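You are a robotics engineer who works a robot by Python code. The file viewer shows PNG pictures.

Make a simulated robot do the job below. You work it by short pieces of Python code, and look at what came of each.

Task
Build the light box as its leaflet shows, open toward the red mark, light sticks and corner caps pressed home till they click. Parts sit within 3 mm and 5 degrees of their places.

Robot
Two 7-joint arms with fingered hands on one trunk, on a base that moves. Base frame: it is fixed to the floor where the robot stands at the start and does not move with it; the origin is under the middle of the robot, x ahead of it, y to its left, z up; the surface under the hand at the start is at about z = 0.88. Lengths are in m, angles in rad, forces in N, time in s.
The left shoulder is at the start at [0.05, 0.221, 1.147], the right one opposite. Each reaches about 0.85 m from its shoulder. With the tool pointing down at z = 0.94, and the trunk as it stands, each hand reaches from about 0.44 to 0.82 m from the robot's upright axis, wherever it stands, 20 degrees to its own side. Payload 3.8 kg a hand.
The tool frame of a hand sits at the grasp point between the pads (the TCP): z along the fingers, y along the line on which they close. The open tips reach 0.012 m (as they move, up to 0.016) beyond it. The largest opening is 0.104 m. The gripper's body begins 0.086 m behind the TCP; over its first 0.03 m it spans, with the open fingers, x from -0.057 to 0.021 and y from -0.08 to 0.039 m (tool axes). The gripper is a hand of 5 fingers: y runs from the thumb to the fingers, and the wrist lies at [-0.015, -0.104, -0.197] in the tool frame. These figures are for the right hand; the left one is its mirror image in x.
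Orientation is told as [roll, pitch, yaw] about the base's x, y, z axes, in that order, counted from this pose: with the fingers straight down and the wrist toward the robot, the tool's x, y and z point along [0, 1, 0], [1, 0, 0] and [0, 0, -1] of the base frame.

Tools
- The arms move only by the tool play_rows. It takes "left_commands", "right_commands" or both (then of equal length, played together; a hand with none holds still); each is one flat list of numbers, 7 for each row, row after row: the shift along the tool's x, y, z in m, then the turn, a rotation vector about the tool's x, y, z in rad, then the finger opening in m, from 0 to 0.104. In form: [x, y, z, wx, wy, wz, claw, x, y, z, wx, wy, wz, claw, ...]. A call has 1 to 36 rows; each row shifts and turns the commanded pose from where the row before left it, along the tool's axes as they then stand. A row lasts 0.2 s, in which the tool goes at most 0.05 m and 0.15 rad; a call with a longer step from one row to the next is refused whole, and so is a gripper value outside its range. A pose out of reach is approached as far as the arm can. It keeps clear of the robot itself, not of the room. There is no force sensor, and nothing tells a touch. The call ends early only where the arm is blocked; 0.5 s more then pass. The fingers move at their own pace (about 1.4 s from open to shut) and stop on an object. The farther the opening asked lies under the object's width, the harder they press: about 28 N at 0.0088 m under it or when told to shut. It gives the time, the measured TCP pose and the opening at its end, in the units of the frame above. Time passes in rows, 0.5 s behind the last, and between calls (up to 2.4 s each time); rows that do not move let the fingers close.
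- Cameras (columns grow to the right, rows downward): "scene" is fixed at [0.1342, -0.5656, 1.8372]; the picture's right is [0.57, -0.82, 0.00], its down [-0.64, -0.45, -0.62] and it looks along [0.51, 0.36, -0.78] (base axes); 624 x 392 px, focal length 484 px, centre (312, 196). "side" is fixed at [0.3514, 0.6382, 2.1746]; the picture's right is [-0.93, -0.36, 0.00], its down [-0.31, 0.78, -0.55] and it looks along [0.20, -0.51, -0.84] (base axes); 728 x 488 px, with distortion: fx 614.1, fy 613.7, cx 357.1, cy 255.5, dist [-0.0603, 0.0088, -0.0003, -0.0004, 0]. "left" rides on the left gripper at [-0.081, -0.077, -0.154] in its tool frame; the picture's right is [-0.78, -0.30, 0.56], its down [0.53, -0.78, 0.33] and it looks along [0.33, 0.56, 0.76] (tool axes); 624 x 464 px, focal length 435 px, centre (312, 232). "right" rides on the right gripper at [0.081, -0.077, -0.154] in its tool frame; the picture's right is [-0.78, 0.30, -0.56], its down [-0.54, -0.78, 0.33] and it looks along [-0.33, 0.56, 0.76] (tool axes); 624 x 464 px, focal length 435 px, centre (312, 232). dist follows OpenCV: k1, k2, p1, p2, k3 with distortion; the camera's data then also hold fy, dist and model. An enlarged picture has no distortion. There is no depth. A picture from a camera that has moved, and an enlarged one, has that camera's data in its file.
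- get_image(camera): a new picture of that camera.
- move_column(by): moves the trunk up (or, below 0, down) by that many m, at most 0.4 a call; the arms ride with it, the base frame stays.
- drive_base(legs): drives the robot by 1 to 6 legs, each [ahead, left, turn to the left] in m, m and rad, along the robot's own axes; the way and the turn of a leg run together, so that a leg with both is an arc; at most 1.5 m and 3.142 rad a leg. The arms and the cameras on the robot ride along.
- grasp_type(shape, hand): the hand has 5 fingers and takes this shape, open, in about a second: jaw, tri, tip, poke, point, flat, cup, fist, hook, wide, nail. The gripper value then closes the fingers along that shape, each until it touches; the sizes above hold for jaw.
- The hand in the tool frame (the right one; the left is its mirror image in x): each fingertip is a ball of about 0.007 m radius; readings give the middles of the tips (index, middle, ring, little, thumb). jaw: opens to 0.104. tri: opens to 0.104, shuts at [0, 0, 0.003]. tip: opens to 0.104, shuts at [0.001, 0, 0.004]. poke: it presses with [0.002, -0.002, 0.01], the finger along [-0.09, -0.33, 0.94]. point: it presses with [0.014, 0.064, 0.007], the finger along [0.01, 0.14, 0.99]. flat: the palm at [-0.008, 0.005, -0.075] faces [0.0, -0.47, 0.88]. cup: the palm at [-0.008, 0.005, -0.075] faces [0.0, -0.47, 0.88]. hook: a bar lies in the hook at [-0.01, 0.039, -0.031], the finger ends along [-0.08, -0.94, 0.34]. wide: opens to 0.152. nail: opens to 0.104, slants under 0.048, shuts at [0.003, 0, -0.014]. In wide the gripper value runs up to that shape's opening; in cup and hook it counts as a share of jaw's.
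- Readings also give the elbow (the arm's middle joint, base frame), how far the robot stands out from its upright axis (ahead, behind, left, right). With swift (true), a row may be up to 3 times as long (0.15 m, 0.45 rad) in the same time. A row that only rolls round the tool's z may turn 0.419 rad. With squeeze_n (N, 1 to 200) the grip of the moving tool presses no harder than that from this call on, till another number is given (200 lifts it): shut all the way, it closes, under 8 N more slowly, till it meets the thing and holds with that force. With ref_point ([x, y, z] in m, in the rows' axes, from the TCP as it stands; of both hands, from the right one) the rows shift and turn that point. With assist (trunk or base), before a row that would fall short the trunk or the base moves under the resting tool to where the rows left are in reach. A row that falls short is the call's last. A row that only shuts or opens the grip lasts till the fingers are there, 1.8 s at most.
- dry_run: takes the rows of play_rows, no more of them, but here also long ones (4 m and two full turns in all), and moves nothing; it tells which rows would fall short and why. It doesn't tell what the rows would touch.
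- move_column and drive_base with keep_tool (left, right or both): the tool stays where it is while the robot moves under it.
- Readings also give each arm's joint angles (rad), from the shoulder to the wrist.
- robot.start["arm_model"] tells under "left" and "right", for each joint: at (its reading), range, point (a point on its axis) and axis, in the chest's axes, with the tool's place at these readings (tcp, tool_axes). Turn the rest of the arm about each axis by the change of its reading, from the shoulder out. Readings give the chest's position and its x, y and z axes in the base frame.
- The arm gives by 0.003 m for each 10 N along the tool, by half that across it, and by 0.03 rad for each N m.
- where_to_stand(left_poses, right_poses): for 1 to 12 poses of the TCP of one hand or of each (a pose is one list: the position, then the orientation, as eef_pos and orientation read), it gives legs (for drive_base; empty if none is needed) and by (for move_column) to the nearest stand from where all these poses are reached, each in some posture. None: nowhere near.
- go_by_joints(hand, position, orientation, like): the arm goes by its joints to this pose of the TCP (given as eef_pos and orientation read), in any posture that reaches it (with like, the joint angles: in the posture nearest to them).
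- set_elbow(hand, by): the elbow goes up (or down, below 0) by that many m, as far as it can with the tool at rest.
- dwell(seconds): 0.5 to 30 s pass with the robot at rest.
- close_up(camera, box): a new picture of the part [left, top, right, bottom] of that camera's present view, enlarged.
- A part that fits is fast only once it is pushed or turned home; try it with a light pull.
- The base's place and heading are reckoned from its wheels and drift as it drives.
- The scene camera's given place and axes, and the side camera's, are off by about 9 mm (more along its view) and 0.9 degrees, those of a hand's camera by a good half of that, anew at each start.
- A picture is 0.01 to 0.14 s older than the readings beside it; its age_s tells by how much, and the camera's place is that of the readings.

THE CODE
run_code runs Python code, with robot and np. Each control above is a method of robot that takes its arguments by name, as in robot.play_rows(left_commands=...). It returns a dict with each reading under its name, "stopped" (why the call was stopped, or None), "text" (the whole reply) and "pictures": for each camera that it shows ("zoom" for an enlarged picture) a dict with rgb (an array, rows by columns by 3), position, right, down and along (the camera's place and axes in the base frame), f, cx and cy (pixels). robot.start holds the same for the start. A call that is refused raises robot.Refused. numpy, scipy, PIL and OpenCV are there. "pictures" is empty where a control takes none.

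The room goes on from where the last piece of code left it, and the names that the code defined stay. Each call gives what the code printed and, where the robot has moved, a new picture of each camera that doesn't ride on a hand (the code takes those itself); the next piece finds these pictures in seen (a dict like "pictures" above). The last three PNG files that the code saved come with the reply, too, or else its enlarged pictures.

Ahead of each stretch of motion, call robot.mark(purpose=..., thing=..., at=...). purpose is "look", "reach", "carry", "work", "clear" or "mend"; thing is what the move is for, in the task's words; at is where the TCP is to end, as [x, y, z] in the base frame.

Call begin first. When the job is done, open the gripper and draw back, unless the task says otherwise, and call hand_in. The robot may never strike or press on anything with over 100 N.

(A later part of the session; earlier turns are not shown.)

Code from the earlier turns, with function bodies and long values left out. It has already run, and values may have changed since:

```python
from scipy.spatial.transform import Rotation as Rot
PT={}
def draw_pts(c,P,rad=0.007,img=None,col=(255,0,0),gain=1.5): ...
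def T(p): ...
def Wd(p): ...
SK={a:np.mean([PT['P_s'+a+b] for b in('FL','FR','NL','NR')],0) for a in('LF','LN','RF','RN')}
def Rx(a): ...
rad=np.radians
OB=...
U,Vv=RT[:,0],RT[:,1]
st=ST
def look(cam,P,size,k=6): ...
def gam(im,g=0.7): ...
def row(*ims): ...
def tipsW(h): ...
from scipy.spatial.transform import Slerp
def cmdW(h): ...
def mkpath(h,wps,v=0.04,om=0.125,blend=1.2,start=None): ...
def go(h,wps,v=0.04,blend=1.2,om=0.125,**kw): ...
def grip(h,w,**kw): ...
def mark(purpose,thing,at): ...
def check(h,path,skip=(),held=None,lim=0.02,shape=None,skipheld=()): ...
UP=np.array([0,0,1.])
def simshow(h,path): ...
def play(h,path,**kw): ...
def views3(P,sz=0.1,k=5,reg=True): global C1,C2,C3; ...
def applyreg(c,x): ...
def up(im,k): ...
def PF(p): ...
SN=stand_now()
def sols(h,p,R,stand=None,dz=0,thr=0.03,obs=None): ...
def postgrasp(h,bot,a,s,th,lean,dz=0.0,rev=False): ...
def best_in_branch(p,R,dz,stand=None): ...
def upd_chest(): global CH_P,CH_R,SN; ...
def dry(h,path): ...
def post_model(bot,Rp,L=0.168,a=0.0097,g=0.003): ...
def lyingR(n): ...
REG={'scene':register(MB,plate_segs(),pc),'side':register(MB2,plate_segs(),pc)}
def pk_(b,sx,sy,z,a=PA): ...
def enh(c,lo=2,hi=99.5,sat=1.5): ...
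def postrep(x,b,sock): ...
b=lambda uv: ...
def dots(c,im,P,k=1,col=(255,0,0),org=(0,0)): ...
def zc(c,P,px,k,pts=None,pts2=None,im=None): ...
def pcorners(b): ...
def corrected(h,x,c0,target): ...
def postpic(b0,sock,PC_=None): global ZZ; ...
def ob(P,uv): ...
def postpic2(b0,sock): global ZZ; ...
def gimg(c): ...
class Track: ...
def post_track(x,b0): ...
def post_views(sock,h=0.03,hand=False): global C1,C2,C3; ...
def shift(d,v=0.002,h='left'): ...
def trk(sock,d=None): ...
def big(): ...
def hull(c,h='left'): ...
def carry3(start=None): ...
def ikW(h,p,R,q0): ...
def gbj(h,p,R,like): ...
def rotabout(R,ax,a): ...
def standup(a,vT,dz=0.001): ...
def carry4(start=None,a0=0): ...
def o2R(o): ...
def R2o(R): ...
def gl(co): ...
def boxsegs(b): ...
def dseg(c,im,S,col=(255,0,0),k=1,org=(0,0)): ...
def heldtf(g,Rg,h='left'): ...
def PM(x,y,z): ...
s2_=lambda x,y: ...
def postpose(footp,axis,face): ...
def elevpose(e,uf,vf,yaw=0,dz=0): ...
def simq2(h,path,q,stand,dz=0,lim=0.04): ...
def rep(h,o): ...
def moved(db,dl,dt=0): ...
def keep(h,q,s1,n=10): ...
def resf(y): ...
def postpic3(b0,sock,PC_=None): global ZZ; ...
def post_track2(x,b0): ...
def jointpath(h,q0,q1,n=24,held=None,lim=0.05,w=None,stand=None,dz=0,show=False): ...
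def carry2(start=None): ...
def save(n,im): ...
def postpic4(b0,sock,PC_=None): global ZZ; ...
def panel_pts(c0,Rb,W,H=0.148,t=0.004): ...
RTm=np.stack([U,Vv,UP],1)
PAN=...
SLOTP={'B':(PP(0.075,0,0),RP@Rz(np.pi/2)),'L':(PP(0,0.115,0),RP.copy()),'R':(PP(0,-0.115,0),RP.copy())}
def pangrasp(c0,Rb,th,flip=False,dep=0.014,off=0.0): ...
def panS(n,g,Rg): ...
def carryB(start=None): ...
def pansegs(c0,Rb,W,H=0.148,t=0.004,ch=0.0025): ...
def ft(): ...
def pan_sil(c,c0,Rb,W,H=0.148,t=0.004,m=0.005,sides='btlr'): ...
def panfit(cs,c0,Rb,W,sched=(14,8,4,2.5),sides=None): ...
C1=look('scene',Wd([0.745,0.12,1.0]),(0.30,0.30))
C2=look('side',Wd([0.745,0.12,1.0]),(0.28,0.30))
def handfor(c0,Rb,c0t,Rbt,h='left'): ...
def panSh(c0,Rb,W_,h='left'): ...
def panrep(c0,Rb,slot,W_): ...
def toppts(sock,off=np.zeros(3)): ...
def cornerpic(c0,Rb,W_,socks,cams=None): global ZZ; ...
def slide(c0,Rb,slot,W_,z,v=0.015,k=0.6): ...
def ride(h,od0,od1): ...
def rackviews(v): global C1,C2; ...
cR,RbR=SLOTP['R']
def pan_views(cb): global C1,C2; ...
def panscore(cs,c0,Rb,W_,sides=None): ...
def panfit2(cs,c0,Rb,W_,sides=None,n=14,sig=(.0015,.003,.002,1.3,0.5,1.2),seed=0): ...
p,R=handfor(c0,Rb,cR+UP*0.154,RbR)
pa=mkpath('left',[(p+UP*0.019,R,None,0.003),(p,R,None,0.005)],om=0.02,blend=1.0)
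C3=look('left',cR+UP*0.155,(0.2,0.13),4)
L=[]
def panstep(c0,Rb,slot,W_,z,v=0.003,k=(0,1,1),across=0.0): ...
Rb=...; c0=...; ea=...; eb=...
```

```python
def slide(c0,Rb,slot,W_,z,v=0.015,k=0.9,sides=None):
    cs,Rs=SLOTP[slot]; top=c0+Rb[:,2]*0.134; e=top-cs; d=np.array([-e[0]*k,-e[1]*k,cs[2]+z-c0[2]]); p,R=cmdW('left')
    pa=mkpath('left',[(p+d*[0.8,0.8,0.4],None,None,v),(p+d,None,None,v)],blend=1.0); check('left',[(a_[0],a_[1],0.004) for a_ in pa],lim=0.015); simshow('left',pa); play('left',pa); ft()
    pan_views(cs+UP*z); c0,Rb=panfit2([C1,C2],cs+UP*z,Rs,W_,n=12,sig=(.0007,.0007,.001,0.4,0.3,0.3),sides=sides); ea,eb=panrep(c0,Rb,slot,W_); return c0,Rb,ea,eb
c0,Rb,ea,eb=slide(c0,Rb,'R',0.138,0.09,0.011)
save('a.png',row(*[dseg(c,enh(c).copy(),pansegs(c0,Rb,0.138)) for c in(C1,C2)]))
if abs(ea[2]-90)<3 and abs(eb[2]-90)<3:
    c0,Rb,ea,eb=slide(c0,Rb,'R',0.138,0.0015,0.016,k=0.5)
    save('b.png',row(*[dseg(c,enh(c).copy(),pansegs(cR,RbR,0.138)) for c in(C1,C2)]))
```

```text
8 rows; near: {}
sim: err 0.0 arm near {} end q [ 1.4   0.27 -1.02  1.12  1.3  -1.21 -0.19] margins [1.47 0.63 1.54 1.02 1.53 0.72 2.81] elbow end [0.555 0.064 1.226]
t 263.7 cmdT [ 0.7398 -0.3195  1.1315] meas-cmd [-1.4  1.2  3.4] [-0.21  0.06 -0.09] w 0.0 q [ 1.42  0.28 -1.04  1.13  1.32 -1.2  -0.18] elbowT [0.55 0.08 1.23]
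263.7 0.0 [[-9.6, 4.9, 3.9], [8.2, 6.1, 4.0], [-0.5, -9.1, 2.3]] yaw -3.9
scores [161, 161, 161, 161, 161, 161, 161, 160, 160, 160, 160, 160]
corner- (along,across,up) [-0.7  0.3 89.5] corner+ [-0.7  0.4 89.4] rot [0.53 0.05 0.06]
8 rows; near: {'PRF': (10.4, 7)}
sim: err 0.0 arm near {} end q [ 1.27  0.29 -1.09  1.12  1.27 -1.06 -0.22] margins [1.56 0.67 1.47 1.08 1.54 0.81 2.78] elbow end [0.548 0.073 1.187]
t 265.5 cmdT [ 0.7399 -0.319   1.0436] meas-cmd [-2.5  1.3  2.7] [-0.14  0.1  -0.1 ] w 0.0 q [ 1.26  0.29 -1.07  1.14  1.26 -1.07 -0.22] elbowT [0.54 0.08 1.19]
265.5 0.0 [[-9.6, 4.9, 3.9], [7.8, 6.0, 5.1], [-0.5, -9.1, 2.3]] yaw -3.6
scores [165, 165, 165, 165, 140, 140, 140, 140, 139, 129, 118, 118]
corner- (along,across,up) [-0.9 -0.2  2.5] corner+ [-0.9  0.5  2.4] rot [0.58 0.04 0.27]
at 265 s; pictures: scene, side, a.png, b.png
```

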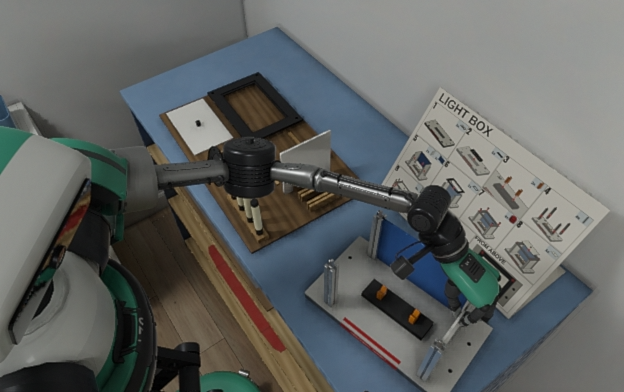

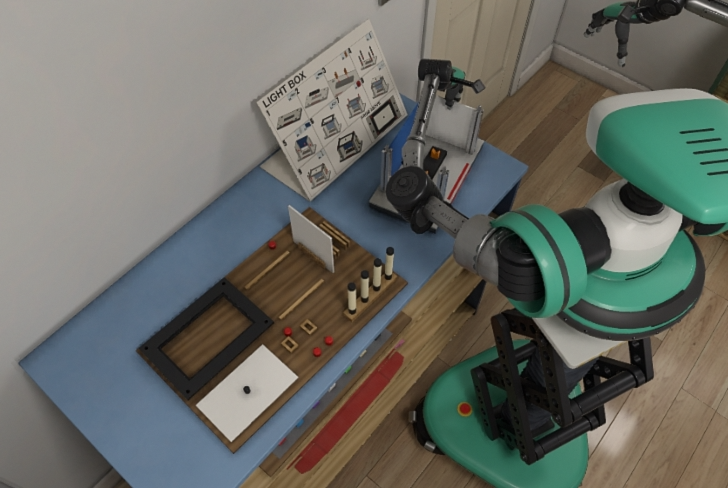

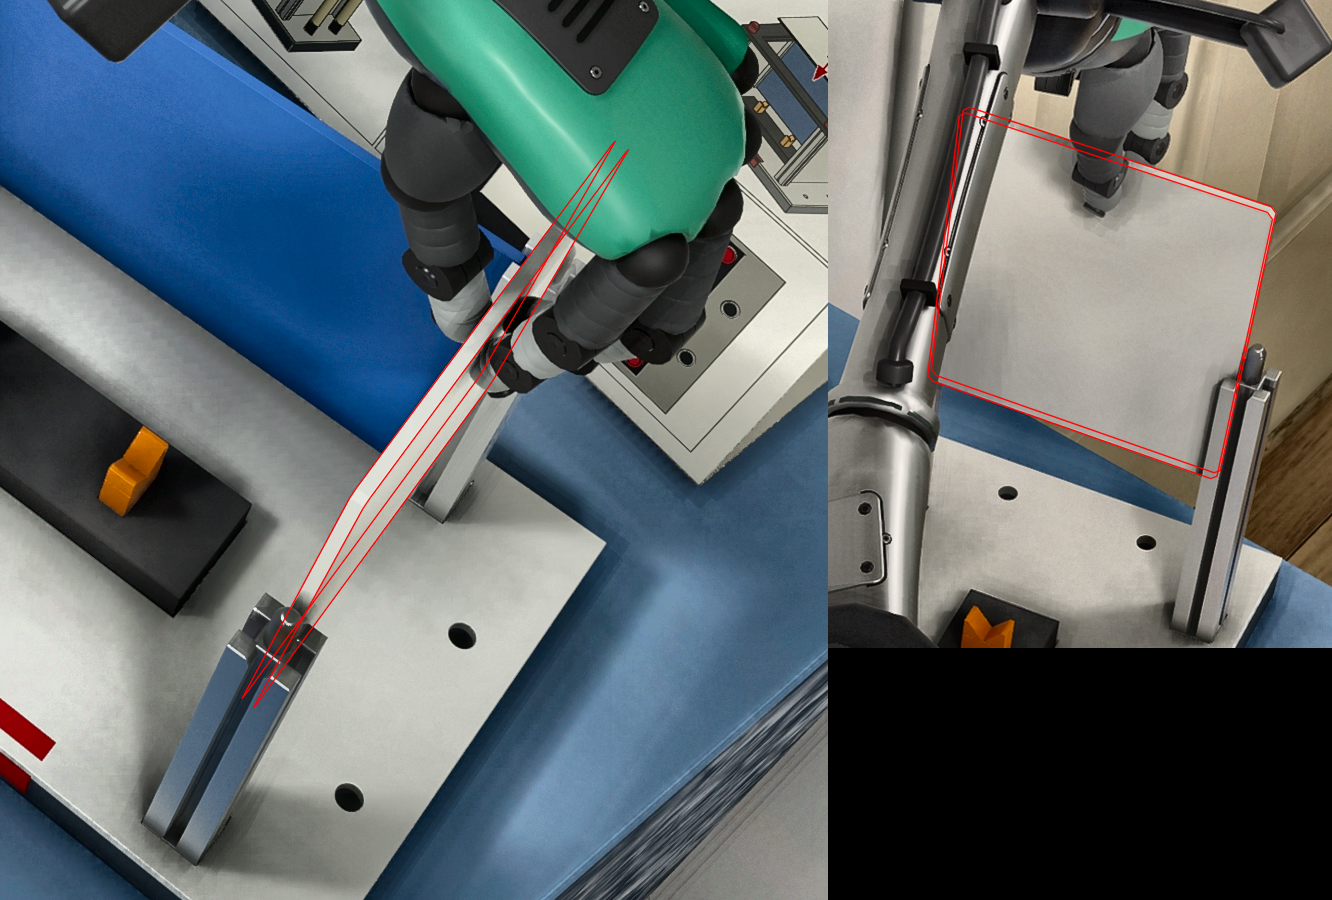

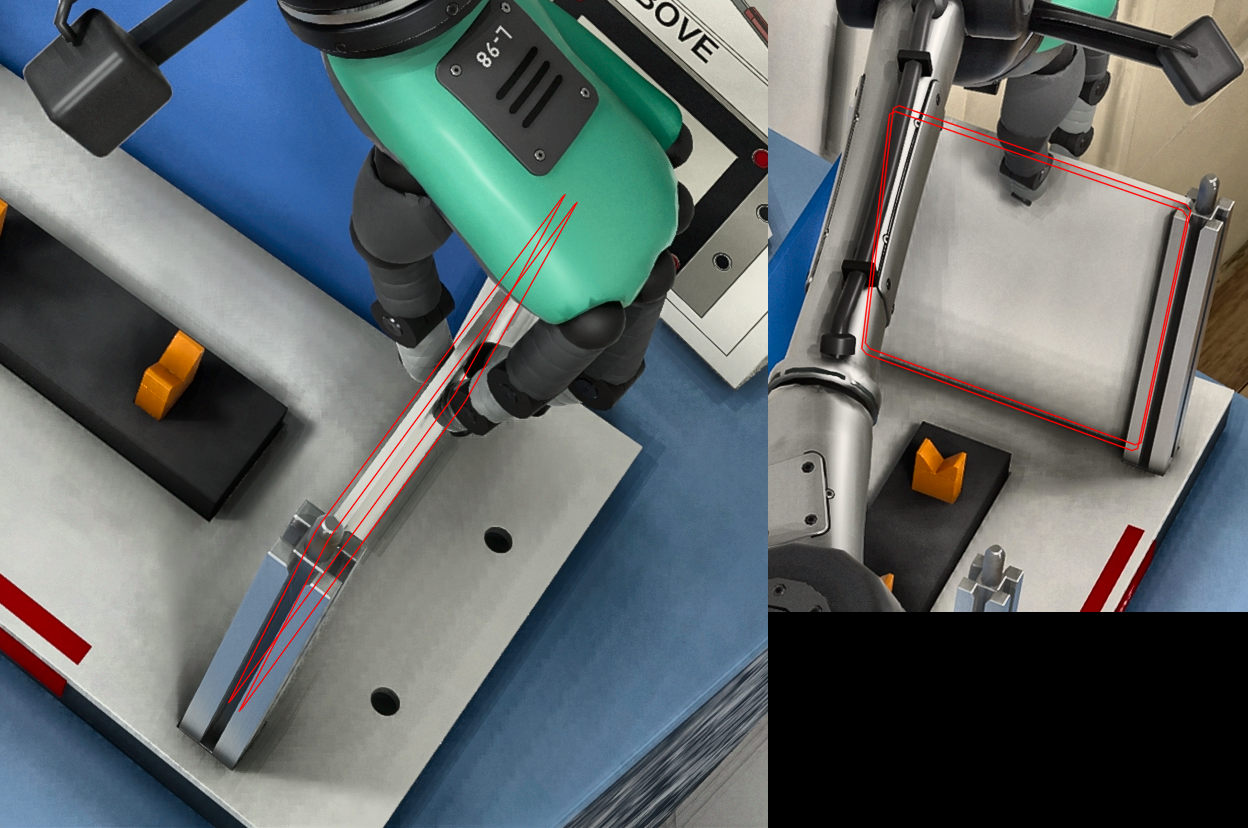

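```python
p,R=cmdW('left'); p=p-UP*0.002; play('left',[(p,R,0.0005)]); mark('clear','first white side panel',p+UP*0.07); grip('left',0.022)
OB['pR']=(cR+UP*0.074,RbR,np.array([0.069,0.002,0.074]))
gW,RW=pangrasp(PAN['w1'][0],RTm,0); Rm=Slerp([0,1],Rot.from_matrix([R,RW])); tgt=gW+U*0.001+Vv*0.0003-UP*0.003
pa=mkpath('left',[(p+UP*0.08,R,None,0.03),(Wd([0.73,0.0,1.14]),Rm(0.6).as_matrix(),None),(tgt+UP*0.085,RW,None),(tgt+UP*0.035,RW,None,0.03)],v=0.042,om=0.14)
check('left',pa,lim=0.03); simshow('left',pa); mark('reach','second white side panel',gW); play('left',pa)
views3(gW+UP*0.02,0.15,3); L=[]
for c in(C1,C2,C3):
    im=enh(c).copy(); dseg(c,im,pansegs(PAN['w1'][0],RTm,0.138)); draw_pts(c,tipsW('left')[[0,1,4]],img=im,col=(0,0,255)); L.append(im)
save('a.png',row(*L)); print([T(t) for t in tipsW('left')[[0,1,4]]])
```

```text
t 266.0 cmdT [ 0.7399 -0.319   1.0416] meas-cmd [-2.5  0.6  4.5] [-0.24  0.15 -0.15] w 0.0 q [ 1.26  0.29 -1.08  1.14  1.26 -1.07 -0.22] elbowT [0.54 0.08 1.19]
t 267.7 cmdT [ 0.7399 -0.319   1.0416] meas-cmd [-2.7  0.4  4. ] [-0.21  0.11 -0.12] w 0.0223 q [ 1.26  0.29 -1.08  1.14  1.26 -1.07 -0.22] elbowT [0.54 0.08 1.19]
20 rows; near: {'pR': (6.6, 0), 'PRF': (10.6, 0), 'w1': (16.6, 19)}
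sim: err 0.0 arm near {} end q [ 0.85  1.38 -0.71  1.35  2.04 -1.48 -1.3 ] margins [1.6  0.68 1.49 0.88 0.82 0.44 1.7 ] elbow end [0.436 0.358 1.235]
t 272.0 cmdT [0.7442 0.1942 1.061 ] meas-cmd [-1.3  0.2  2.4] [-0.31  0.21 -0.14] w 0.0223 q [ 0.88  1.4  -0.74  1.35  2.06 -1.47 -1.31] elbowT [0.42 0.36 1.24]
[array([0.7349, 0.1761, 1.0572]), array([0.751 , 0.1752, 1.0583]), array([0.7439, 0.2131, 1.0591])]
at 272 s; pictures: scene, side, a.png
```

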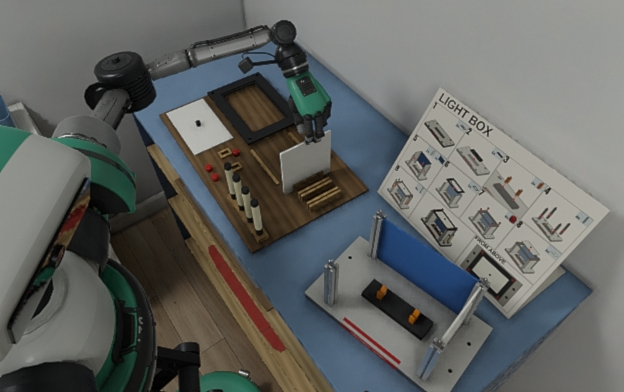

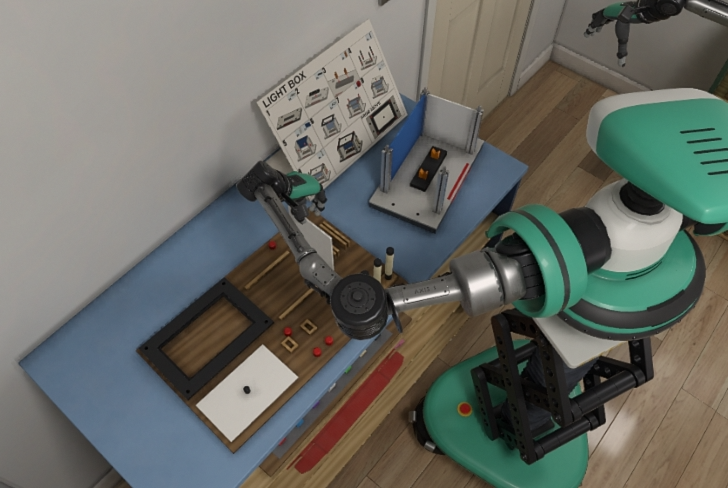

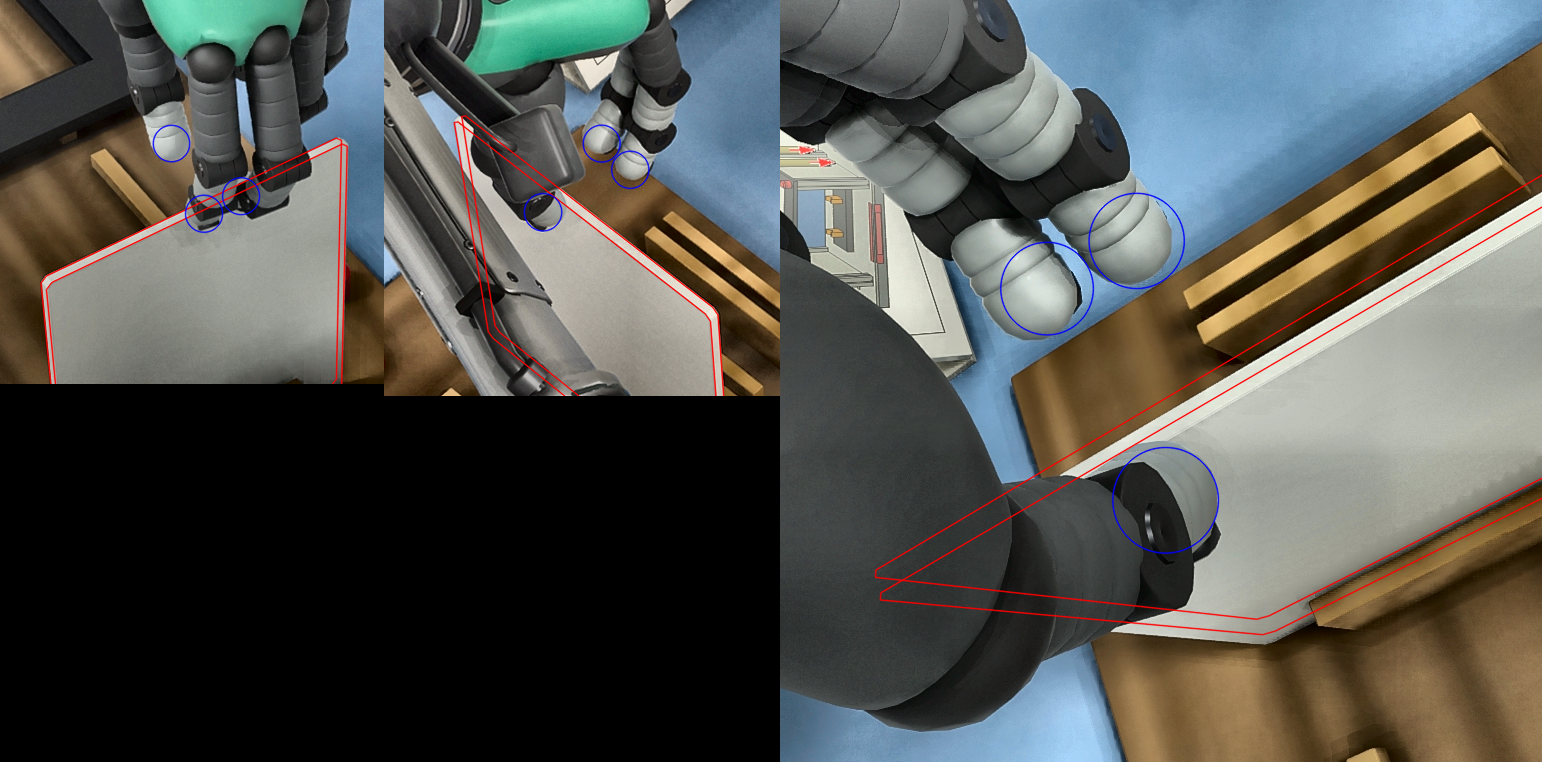

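```python
go('left',[(tgt+Vv*0.0004,None,None,0.014)],blend=0.8); grip('left',0.0005,squeeze_n=10); ft()
OB.pop('w1',None); cL,RbL=SLOTP['L']; p,R=cmdW('left')
c0,Rb=PAN['w1'][0]+Vv*0.005,RTm@Rx(rad(1.0)); Sh=panSh(c0,Rb,0.138)
pp,RR=handfor(c0,Rb,cL+UP*0.176,RbL); Rm=Slerp([0,1],Rot.from_matrix([R,RR]))
pa=mkpath('left',[(p+UP*0.035,R,None,0.013),(p+UP*0.14-Vv*0.04,R,None),(Wd([0.70,0.03,1.232]),Rm(0.6).as_matrix(),None),(pp+UP*0.012,RR,None),(pp,RR,None,0.008)],v=0.036,om=0.09,blend=1.5)
check('left',pa,held=Sh,lim=0.04); rep('left',simq2('left',pa+mkpath('left',[(pp-UP*0.175,RR,None)],start=pa[-1]),st['left_joint angles'],SN))
if st['left_fingertips'][0][1]-st['left_fingertips'][4][1]>0.0125:
    mark('carry','second white side panel',pp-UP*0.176); play('left',pa); ft()
    pan_views(cL+UP*0.176); c0,Rb=panfit2([C1,C2],cL+UP*0.176,RbL@Rx(rad(0.7)),0.138,n=40,sig=(.0015,.002,.0015,0.8,0.6,1.2)); panrep(c0,Rb,'L',0.138)
    save('a.png',row(*[dseg(c,enh(c).copy(),pansegs(c0,Rb,0.138)) for c in(C1,C2)]))
```

```text
t 273.3 cmdT [0.7442 0.1946 1.026 ] meas-cmd [-0.2  0.4  2. ] [-0.24  0.2  -0.05] w 0.0223 q [ 0.82  1.38 -0.76  1.33  2.07 -1.41 -1.36] elbowT [0.42 0.36 1.23]
t 274.6 cmdT [0.7442 0.1946 1.026 ] meas-cmd [-0.2  0.4  2.4] [-0.24  0.18 -0.04] w 0.0003 q [ 0.82  1.38 -0.76  1.33  2.07 -1.41 -1.36] elbowT [0.42 0.36 1.23]
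274.6 0.0003 [[-10.0, 4.8, 4.5], [9.9, 6.7, 3.2], [0.0, -8.9, 2.6]] yaw -5.5
19 rows; near: {'held-rack': (-7.6, 0), 'held-tray': (0.5, 0), 'held-table': (7.1, 0), 'held-railF': (26.2, 0), 'held-railN': (26.3, 0), 'held-c4': (37.2, 0), 'held-PLF': (6.0, 18), 'held-PLN': (6.0, 18), 'held-pB': (29.1, 18)}
err 0.0 {} end [ 0.98  1.03 -0.92  1.9   1.44 -1.11 -0.21] marg [1.61 1.19 1.64 0.61 0.81 0.34 1.64] maxstep 0.14 elbow [0.49 0.29 1.19]
t 278.6 cmdT [ 0.6752 -0.0986  1.2187] meas-cmd [-0.5  0.6  2.8] [-0.02  0.6  -0.2 ] w 0.0004 q [ 1.35  0.92 -0.8   1.8   1.62 -1.49 -0.11] elbowT [0.52 0.26 1.24]
278.6 0.0004 [[-7.7, 4.9, 4.5], [9.1, 7.1, 3.7], [0.8, -8.2, 2.8]] yaw -7.5
scores [153, 153, 150, 148, 105, 105, 105, 105, 105, 105, 104, 102, 102, 100, 100, 100, 100, 99, 96, 91, 90, 90, 89, 87, 87, 87, 86, 85, 83, 75, 72, 66, 60, 59, 58, 53, 50, 49, 47, 44]
corner- (along,across,up) [ -1.3  11.  178.5] corner+ [ -1.9  -1.5 174.2] rot [ 3.81  1.61 -5.27]
at 279 s; pictures: scene, side, a.png
```

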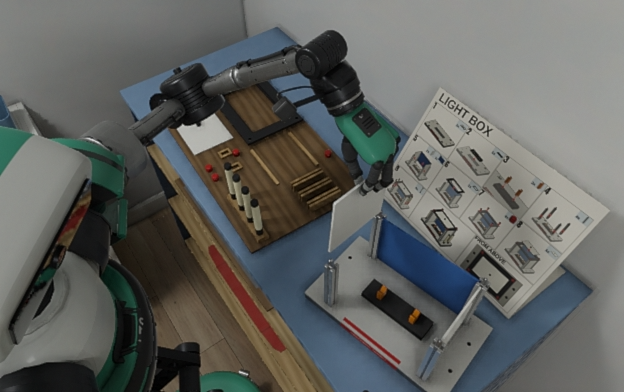

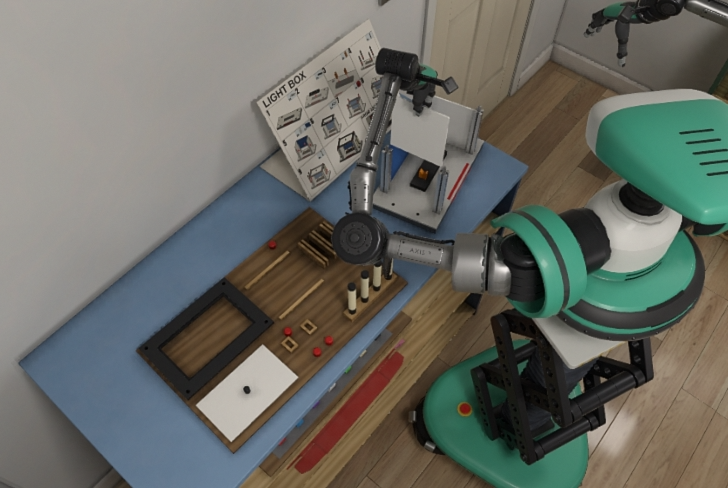

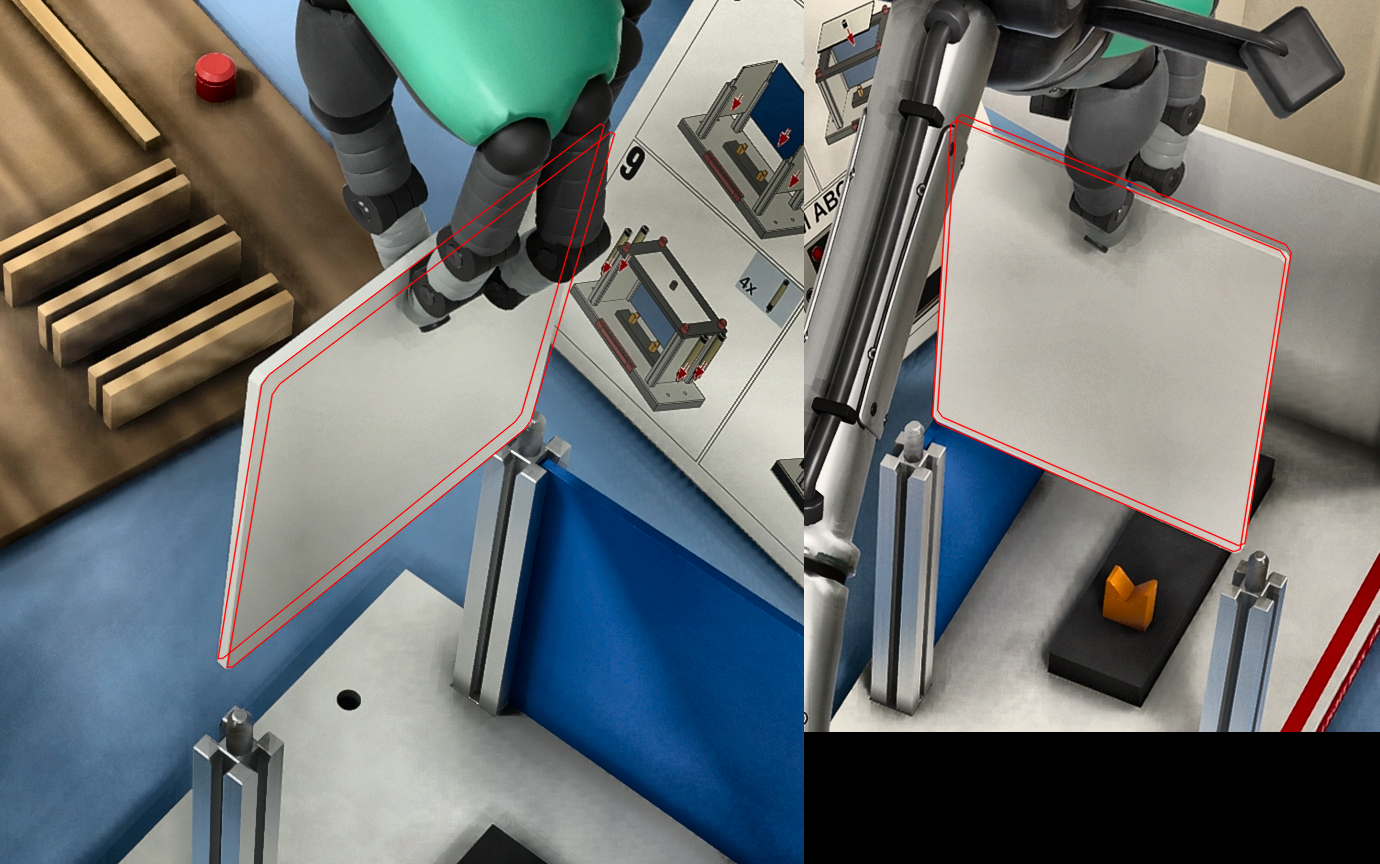

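```python
c0,Rb=panfit2([C1,C2],c0,RbL@Rot.from_rotvec(np.radians([2.2,1.6,-5.3])).as_matrix(),0.138,n=30,sig=(.001,.0015,.001,0.6,0.4,0.6)); panrep(c0,Rb,'L',0.138)
save('a.png',row(*[dseg(c,enh(c).copy(),pansegs(c0,Rb,0.138)) for c in(C1,C2)]))
```

```text
scores [191, 191, 191, 191, 191, 191, 191, 191, 191, 191, 191, 191, 191, 191, 190, 190, 190, 190, 190, 190, 190, 190, 190, 190, 190, 190, 190, 190, 152, 123]
corner- (along,across,up) [ -1.3  11.2 178.1] corner+ [ -2.   -1.8 175.1] rot [ 2.51  1.15 -5.44]
at 279 s; pictures: a.png
```

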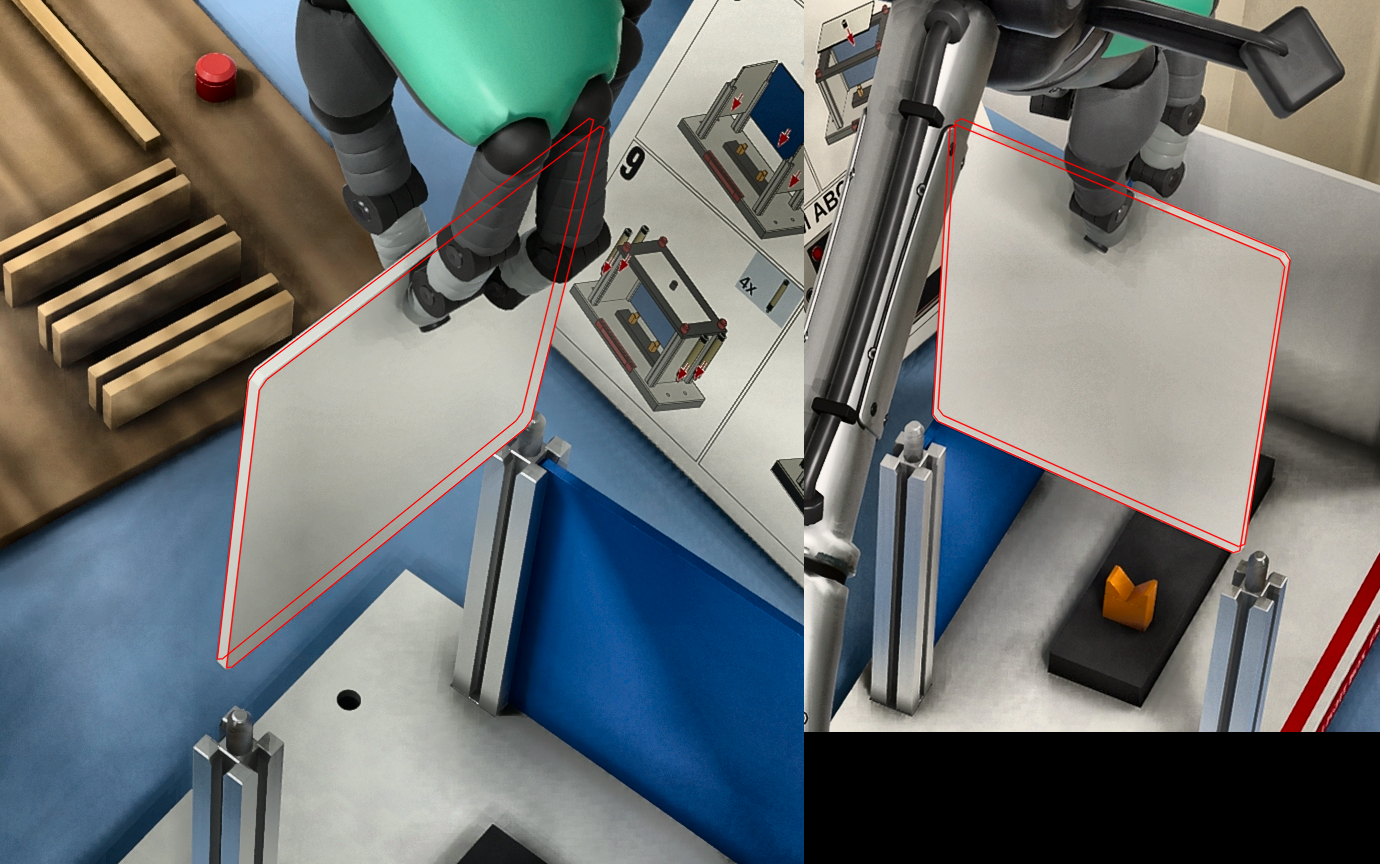

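```python
Rt=RbL@Rx(rad(2.4)); p,R=handfor(c0,Rb,cL+UP*0.154,Rt)
pa=mkpath('left',[(p+UP*0.02,R,None,0.003),(p,R,None,0.005)],om=0.025,blend=1.0); play('left',pa); ft()
pan_views(cL+UP*0.154); c0,Rb=panfit2([C1,C2],cL+UP*0.154,Rt,0.138,n=30,sig=(.001,.0015,.001,0.6,0.5,1.2)); panrep(c0,Rb,'L',0.138)
cornerpic(c0,Rb,0.138,('LN','LF'))
```

```text
t 280.9 cmdT [ 0.6756 -0.1029  1.1961] meas-cmd [-0.8  0.4  3.2] [ 0.07  0.62 -0.32] w 0.0008 q [ 1.32  0.96 -0.84  1.87  1.54 -1.42  0.  ] elbowT [0.51 0.27 1.23]
280.9 0.0008 [[-9.8, 4.7, 4.4], [9.4, 5.7, 2.7], [0.0, -8.9, 3.7]] yaw -3.0
scores [195, 195, 195, 195, 195, 195, 195, 195, 195, 195, 195, 195, 195, 195, 195, 195, 195, 195, 195, 195, 195, 195, 195, 195, 195, 195, 195, 155, 135, 104]
corner- (along,across,up) [  0.4  -1.1 153.9] corner+ [  0.3  -0.5 155. ] rot [ 1.87 -0.47  0.26]
at 281 s; pictures: scene, side, a.png
```

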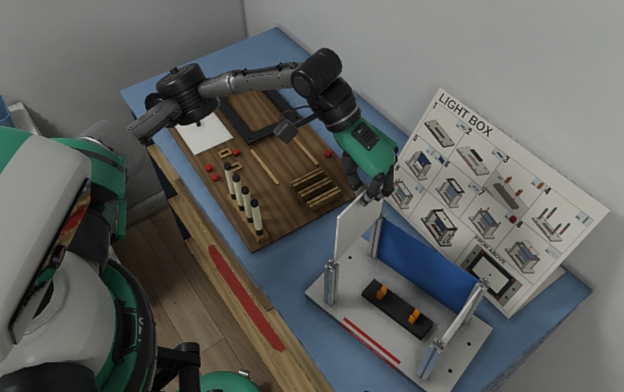

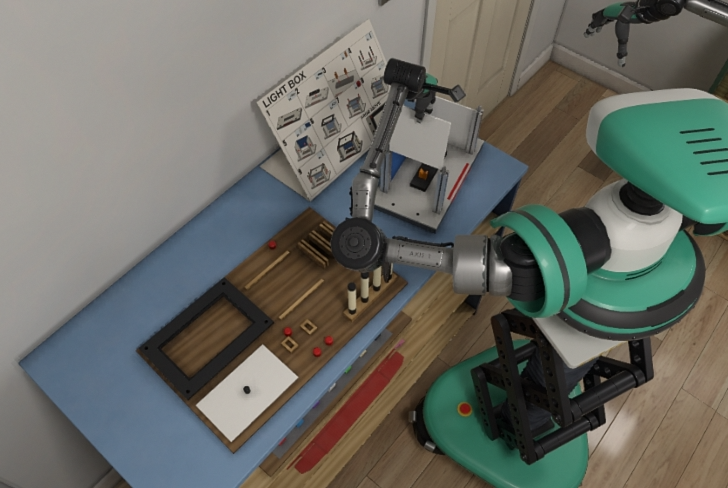

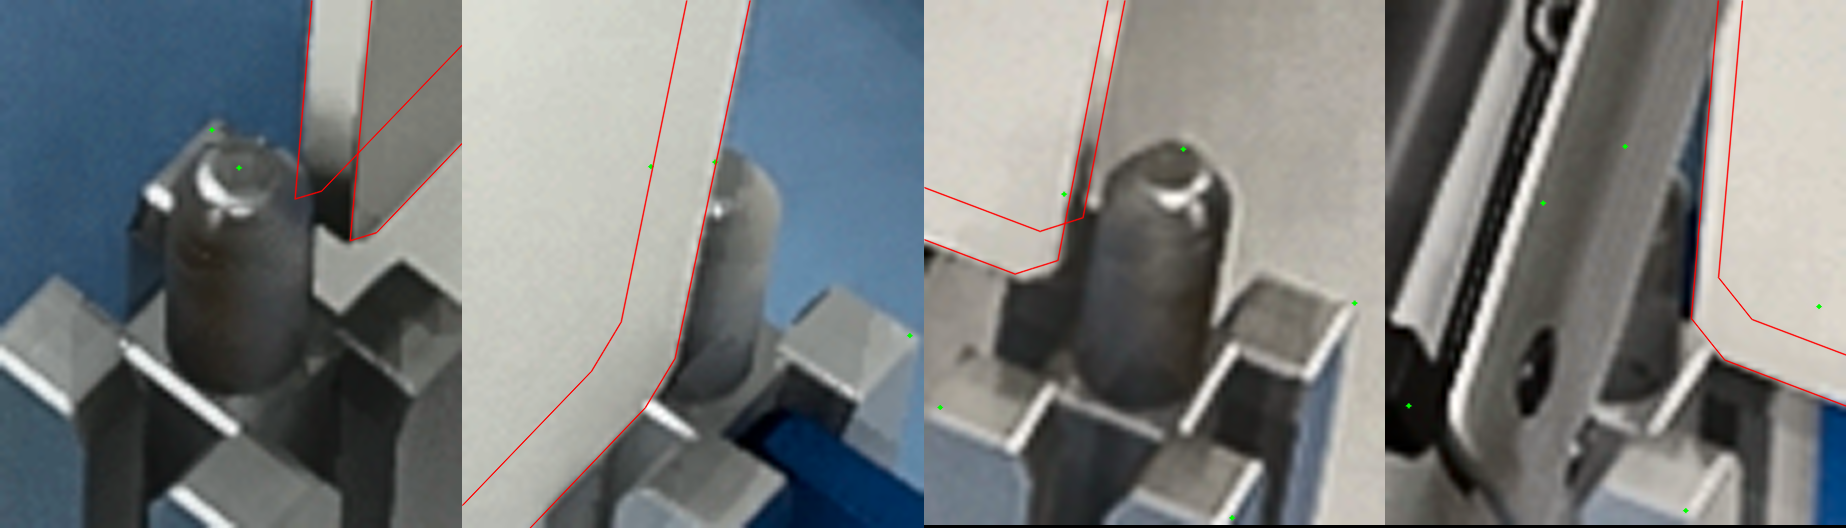

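```python
c0,Rb,ea,eb=panstep(c0,Rb,'L',0.138,0.144,0.004,k=(0,0,0))
if max(ea[2],eb[2])<147 and max(abs(ea[1]),abs(eb[1]))<1.6:
    c0,Rb,ea,eb=slide(c0,Rb,'L',0.138,0.09,0.011)
    if abs(ea[2]-90)<3 and abs(eb[2]-90)<3:
        c0,Rb,ea,eb=slide(c0,Rb,'L',0.138,0.0005,0.016,k=0.5)
save('a.png',row(*[dseg(c,enh(c).copy(),pansegs(c0,Rb,0.138)) for c in(C1,C2)]))
```

```text
t 282.0 cmdT [ 0.6751 -0.1022  1.1857] meas-cmd [-0.9 -0.   2.2] [-0.03  0.63 -0.33] w 0.0008 q [ 1.29  0.97 -0.84  1.89  1.52 -1.4  -0.  ] elbowT [0.51 0.28 1.23]
282.0 0.0008 [[-9.7, 4.0, 3.6], [9.4, 5.7, 2.7], [0.0, -8.9, 3.7]] yaw -5.1
scores [187, 187, 187, 187, 187, 187, 187, 187, 187, 187, 187, 187, 187, 187, 187, 187, 187, 187, 186, 155]
corner- (along,across,up) [  0.2  -0.3 143.2] corner+ [  0.2   0.3 144.4] rot [ 2.06 -0.46  0.26]
7 rows; near: {}
sim: err 0.0 arm near {} end q [ 1.17  1.03 -0.88  1.95  1.46 -1.27 -0.02] margins [1.68 1.37 1.68 0.56 1.35 0.62 2.98] elbow end [0.507 0.283 1.214]
t 283.6 cmdT [ 0.6747 -0.0978  1.1319] meas-cmd [-1.3  0.8  3.1] [ 0.02  0.65 -0.31] w 0.0 q [ 1.16  1.03 -0.87  1.95  1.48 -1.28 -0.03] elbowT [0.5  0.29 1.22]
283.6 0.0 [[-9.2, 2.7, 5.7], [8.8, 7.5, 3.4], [0.0, -8.9, 3.7]] yaw -14.9
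scores [158, 158, 158, 158, 158, 158, 158, 158, 158, 158, 158, 123]
corner- (along,across,up) [ 0.6  0.6 89.7] corner+ [ 0.6 -0.1 90.7] rot [-0.01 -0.41 -0.28]
8 rows; near: {'PLF': (13.5, 7)}
sim: err 0.0 arm near {} end q [ 0.99  1.06 -0.95  1.97  1.34 -1.08 -0.05] margins [1.81 1.43 1.62 0.54 1.41 0.74 2.95] elbow end [0.491 0.294 1.189]
t 285.7 cmdT [ 0.6749 -0.0979  1.0422] meas-cmd [-1.7 -0.2  3.1] [-0.08  0.39 -0.31] w 0.0 q [ 0.98  1.06 -0.93  1.97  1.35 -1.09 -0.06] elbowT [0.48 0.3  1.19]
285.7 0.0 [[-9.2, 2.7, 5.7], [9.3, 5.5, 3.0], [0.0, -8.9, 3.7]] yaw -8.6
scores [178, 168, 168, 168, 168, 168, 168, 168, 168, 168, 168, 168]
corner- (along,across,up) [-1.1 -0.   0.6] corner+ [-1.1  0.3  0.9] rot [ 0.24 -0.1   0.15]
at 286 s; pictures: scene, side, a.png
```

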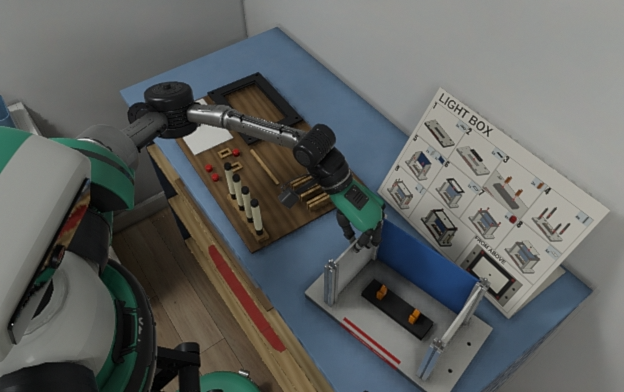

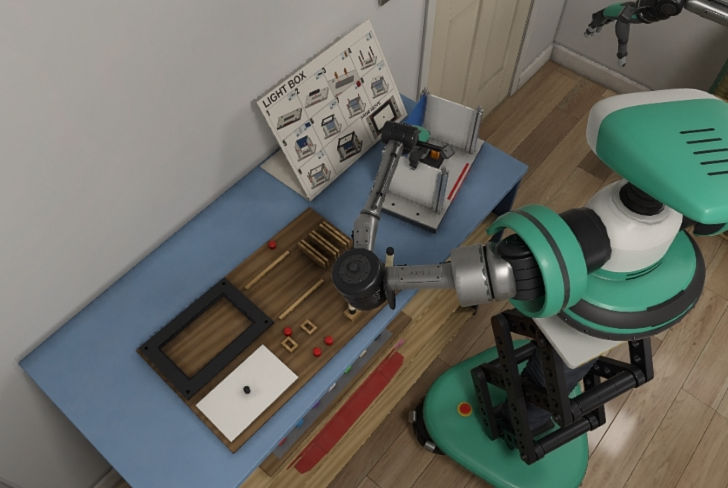

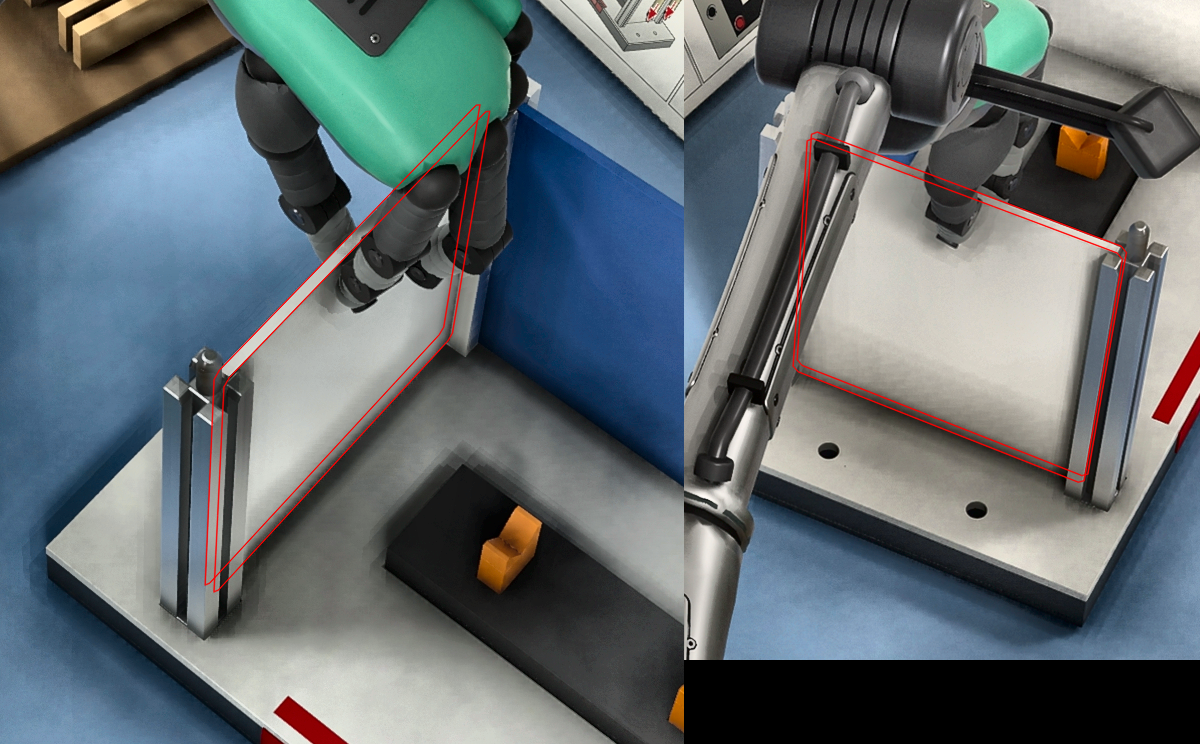

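```python
FC=Wd([0.7646,0.5155,0.907])
F1=look('scene',FC,(0.36,0.26)); F2=look('side',FC,(0.36,0.32)); applyreg(F1,REG['scene']); applyreg(F2,REG['side'])
save('a.png',up(gam(F1['rgb'],0.45),2)); save('b.png',up(gam(F2['rgb'],0.45),1.6)); print(F1['rgb'].shape,F2['rgb'].shape)
for n in('fA','fB','fC','fD','knob','c1','c2','c3','c4','s1','s2','s3'): print(n,T(PT[n]))
for n in('frN','frF','frL','frR'): print(n,T(OB[n][0]),OB[n][2])
```

```text
(528, 744, 3) (840, 948, 3)
fA [0.8406 0.63   0.9064]
fB [0.6906 0.6302 0.9064]
fC [0.8406 0.4    0.9064]
fD [0.6906 0.4002 0.9064]
knob [0.601  0.5394 0.9093]
c1 [0.6378 0.3816 0.906 ]
c2 [0.5536 0.372  0.906 ]
c3 [0.5537 0.3343 0.9061]
c4 [0.8409 0.2418 0.9061]
s1 [0.5637 0.2451 1.024 ]
s2 [0.5638 0.2027 1.0243]
s3 [0.5636 0.1607 1.0244]
frN [0.6921 0.5148 0.8987] [0.015  0.128  0.0087]
frF [0.8381 0.5146 0.8987] [0.015  0.128  0.0087]
frL [0.7652 0.6277 0.8987] [0.088  0.015  0.0087]
frR [0.765  0.4017 0.8987] [0.088  0.015  0.0087]
at 286 s; pictures: a.png, b.png
```

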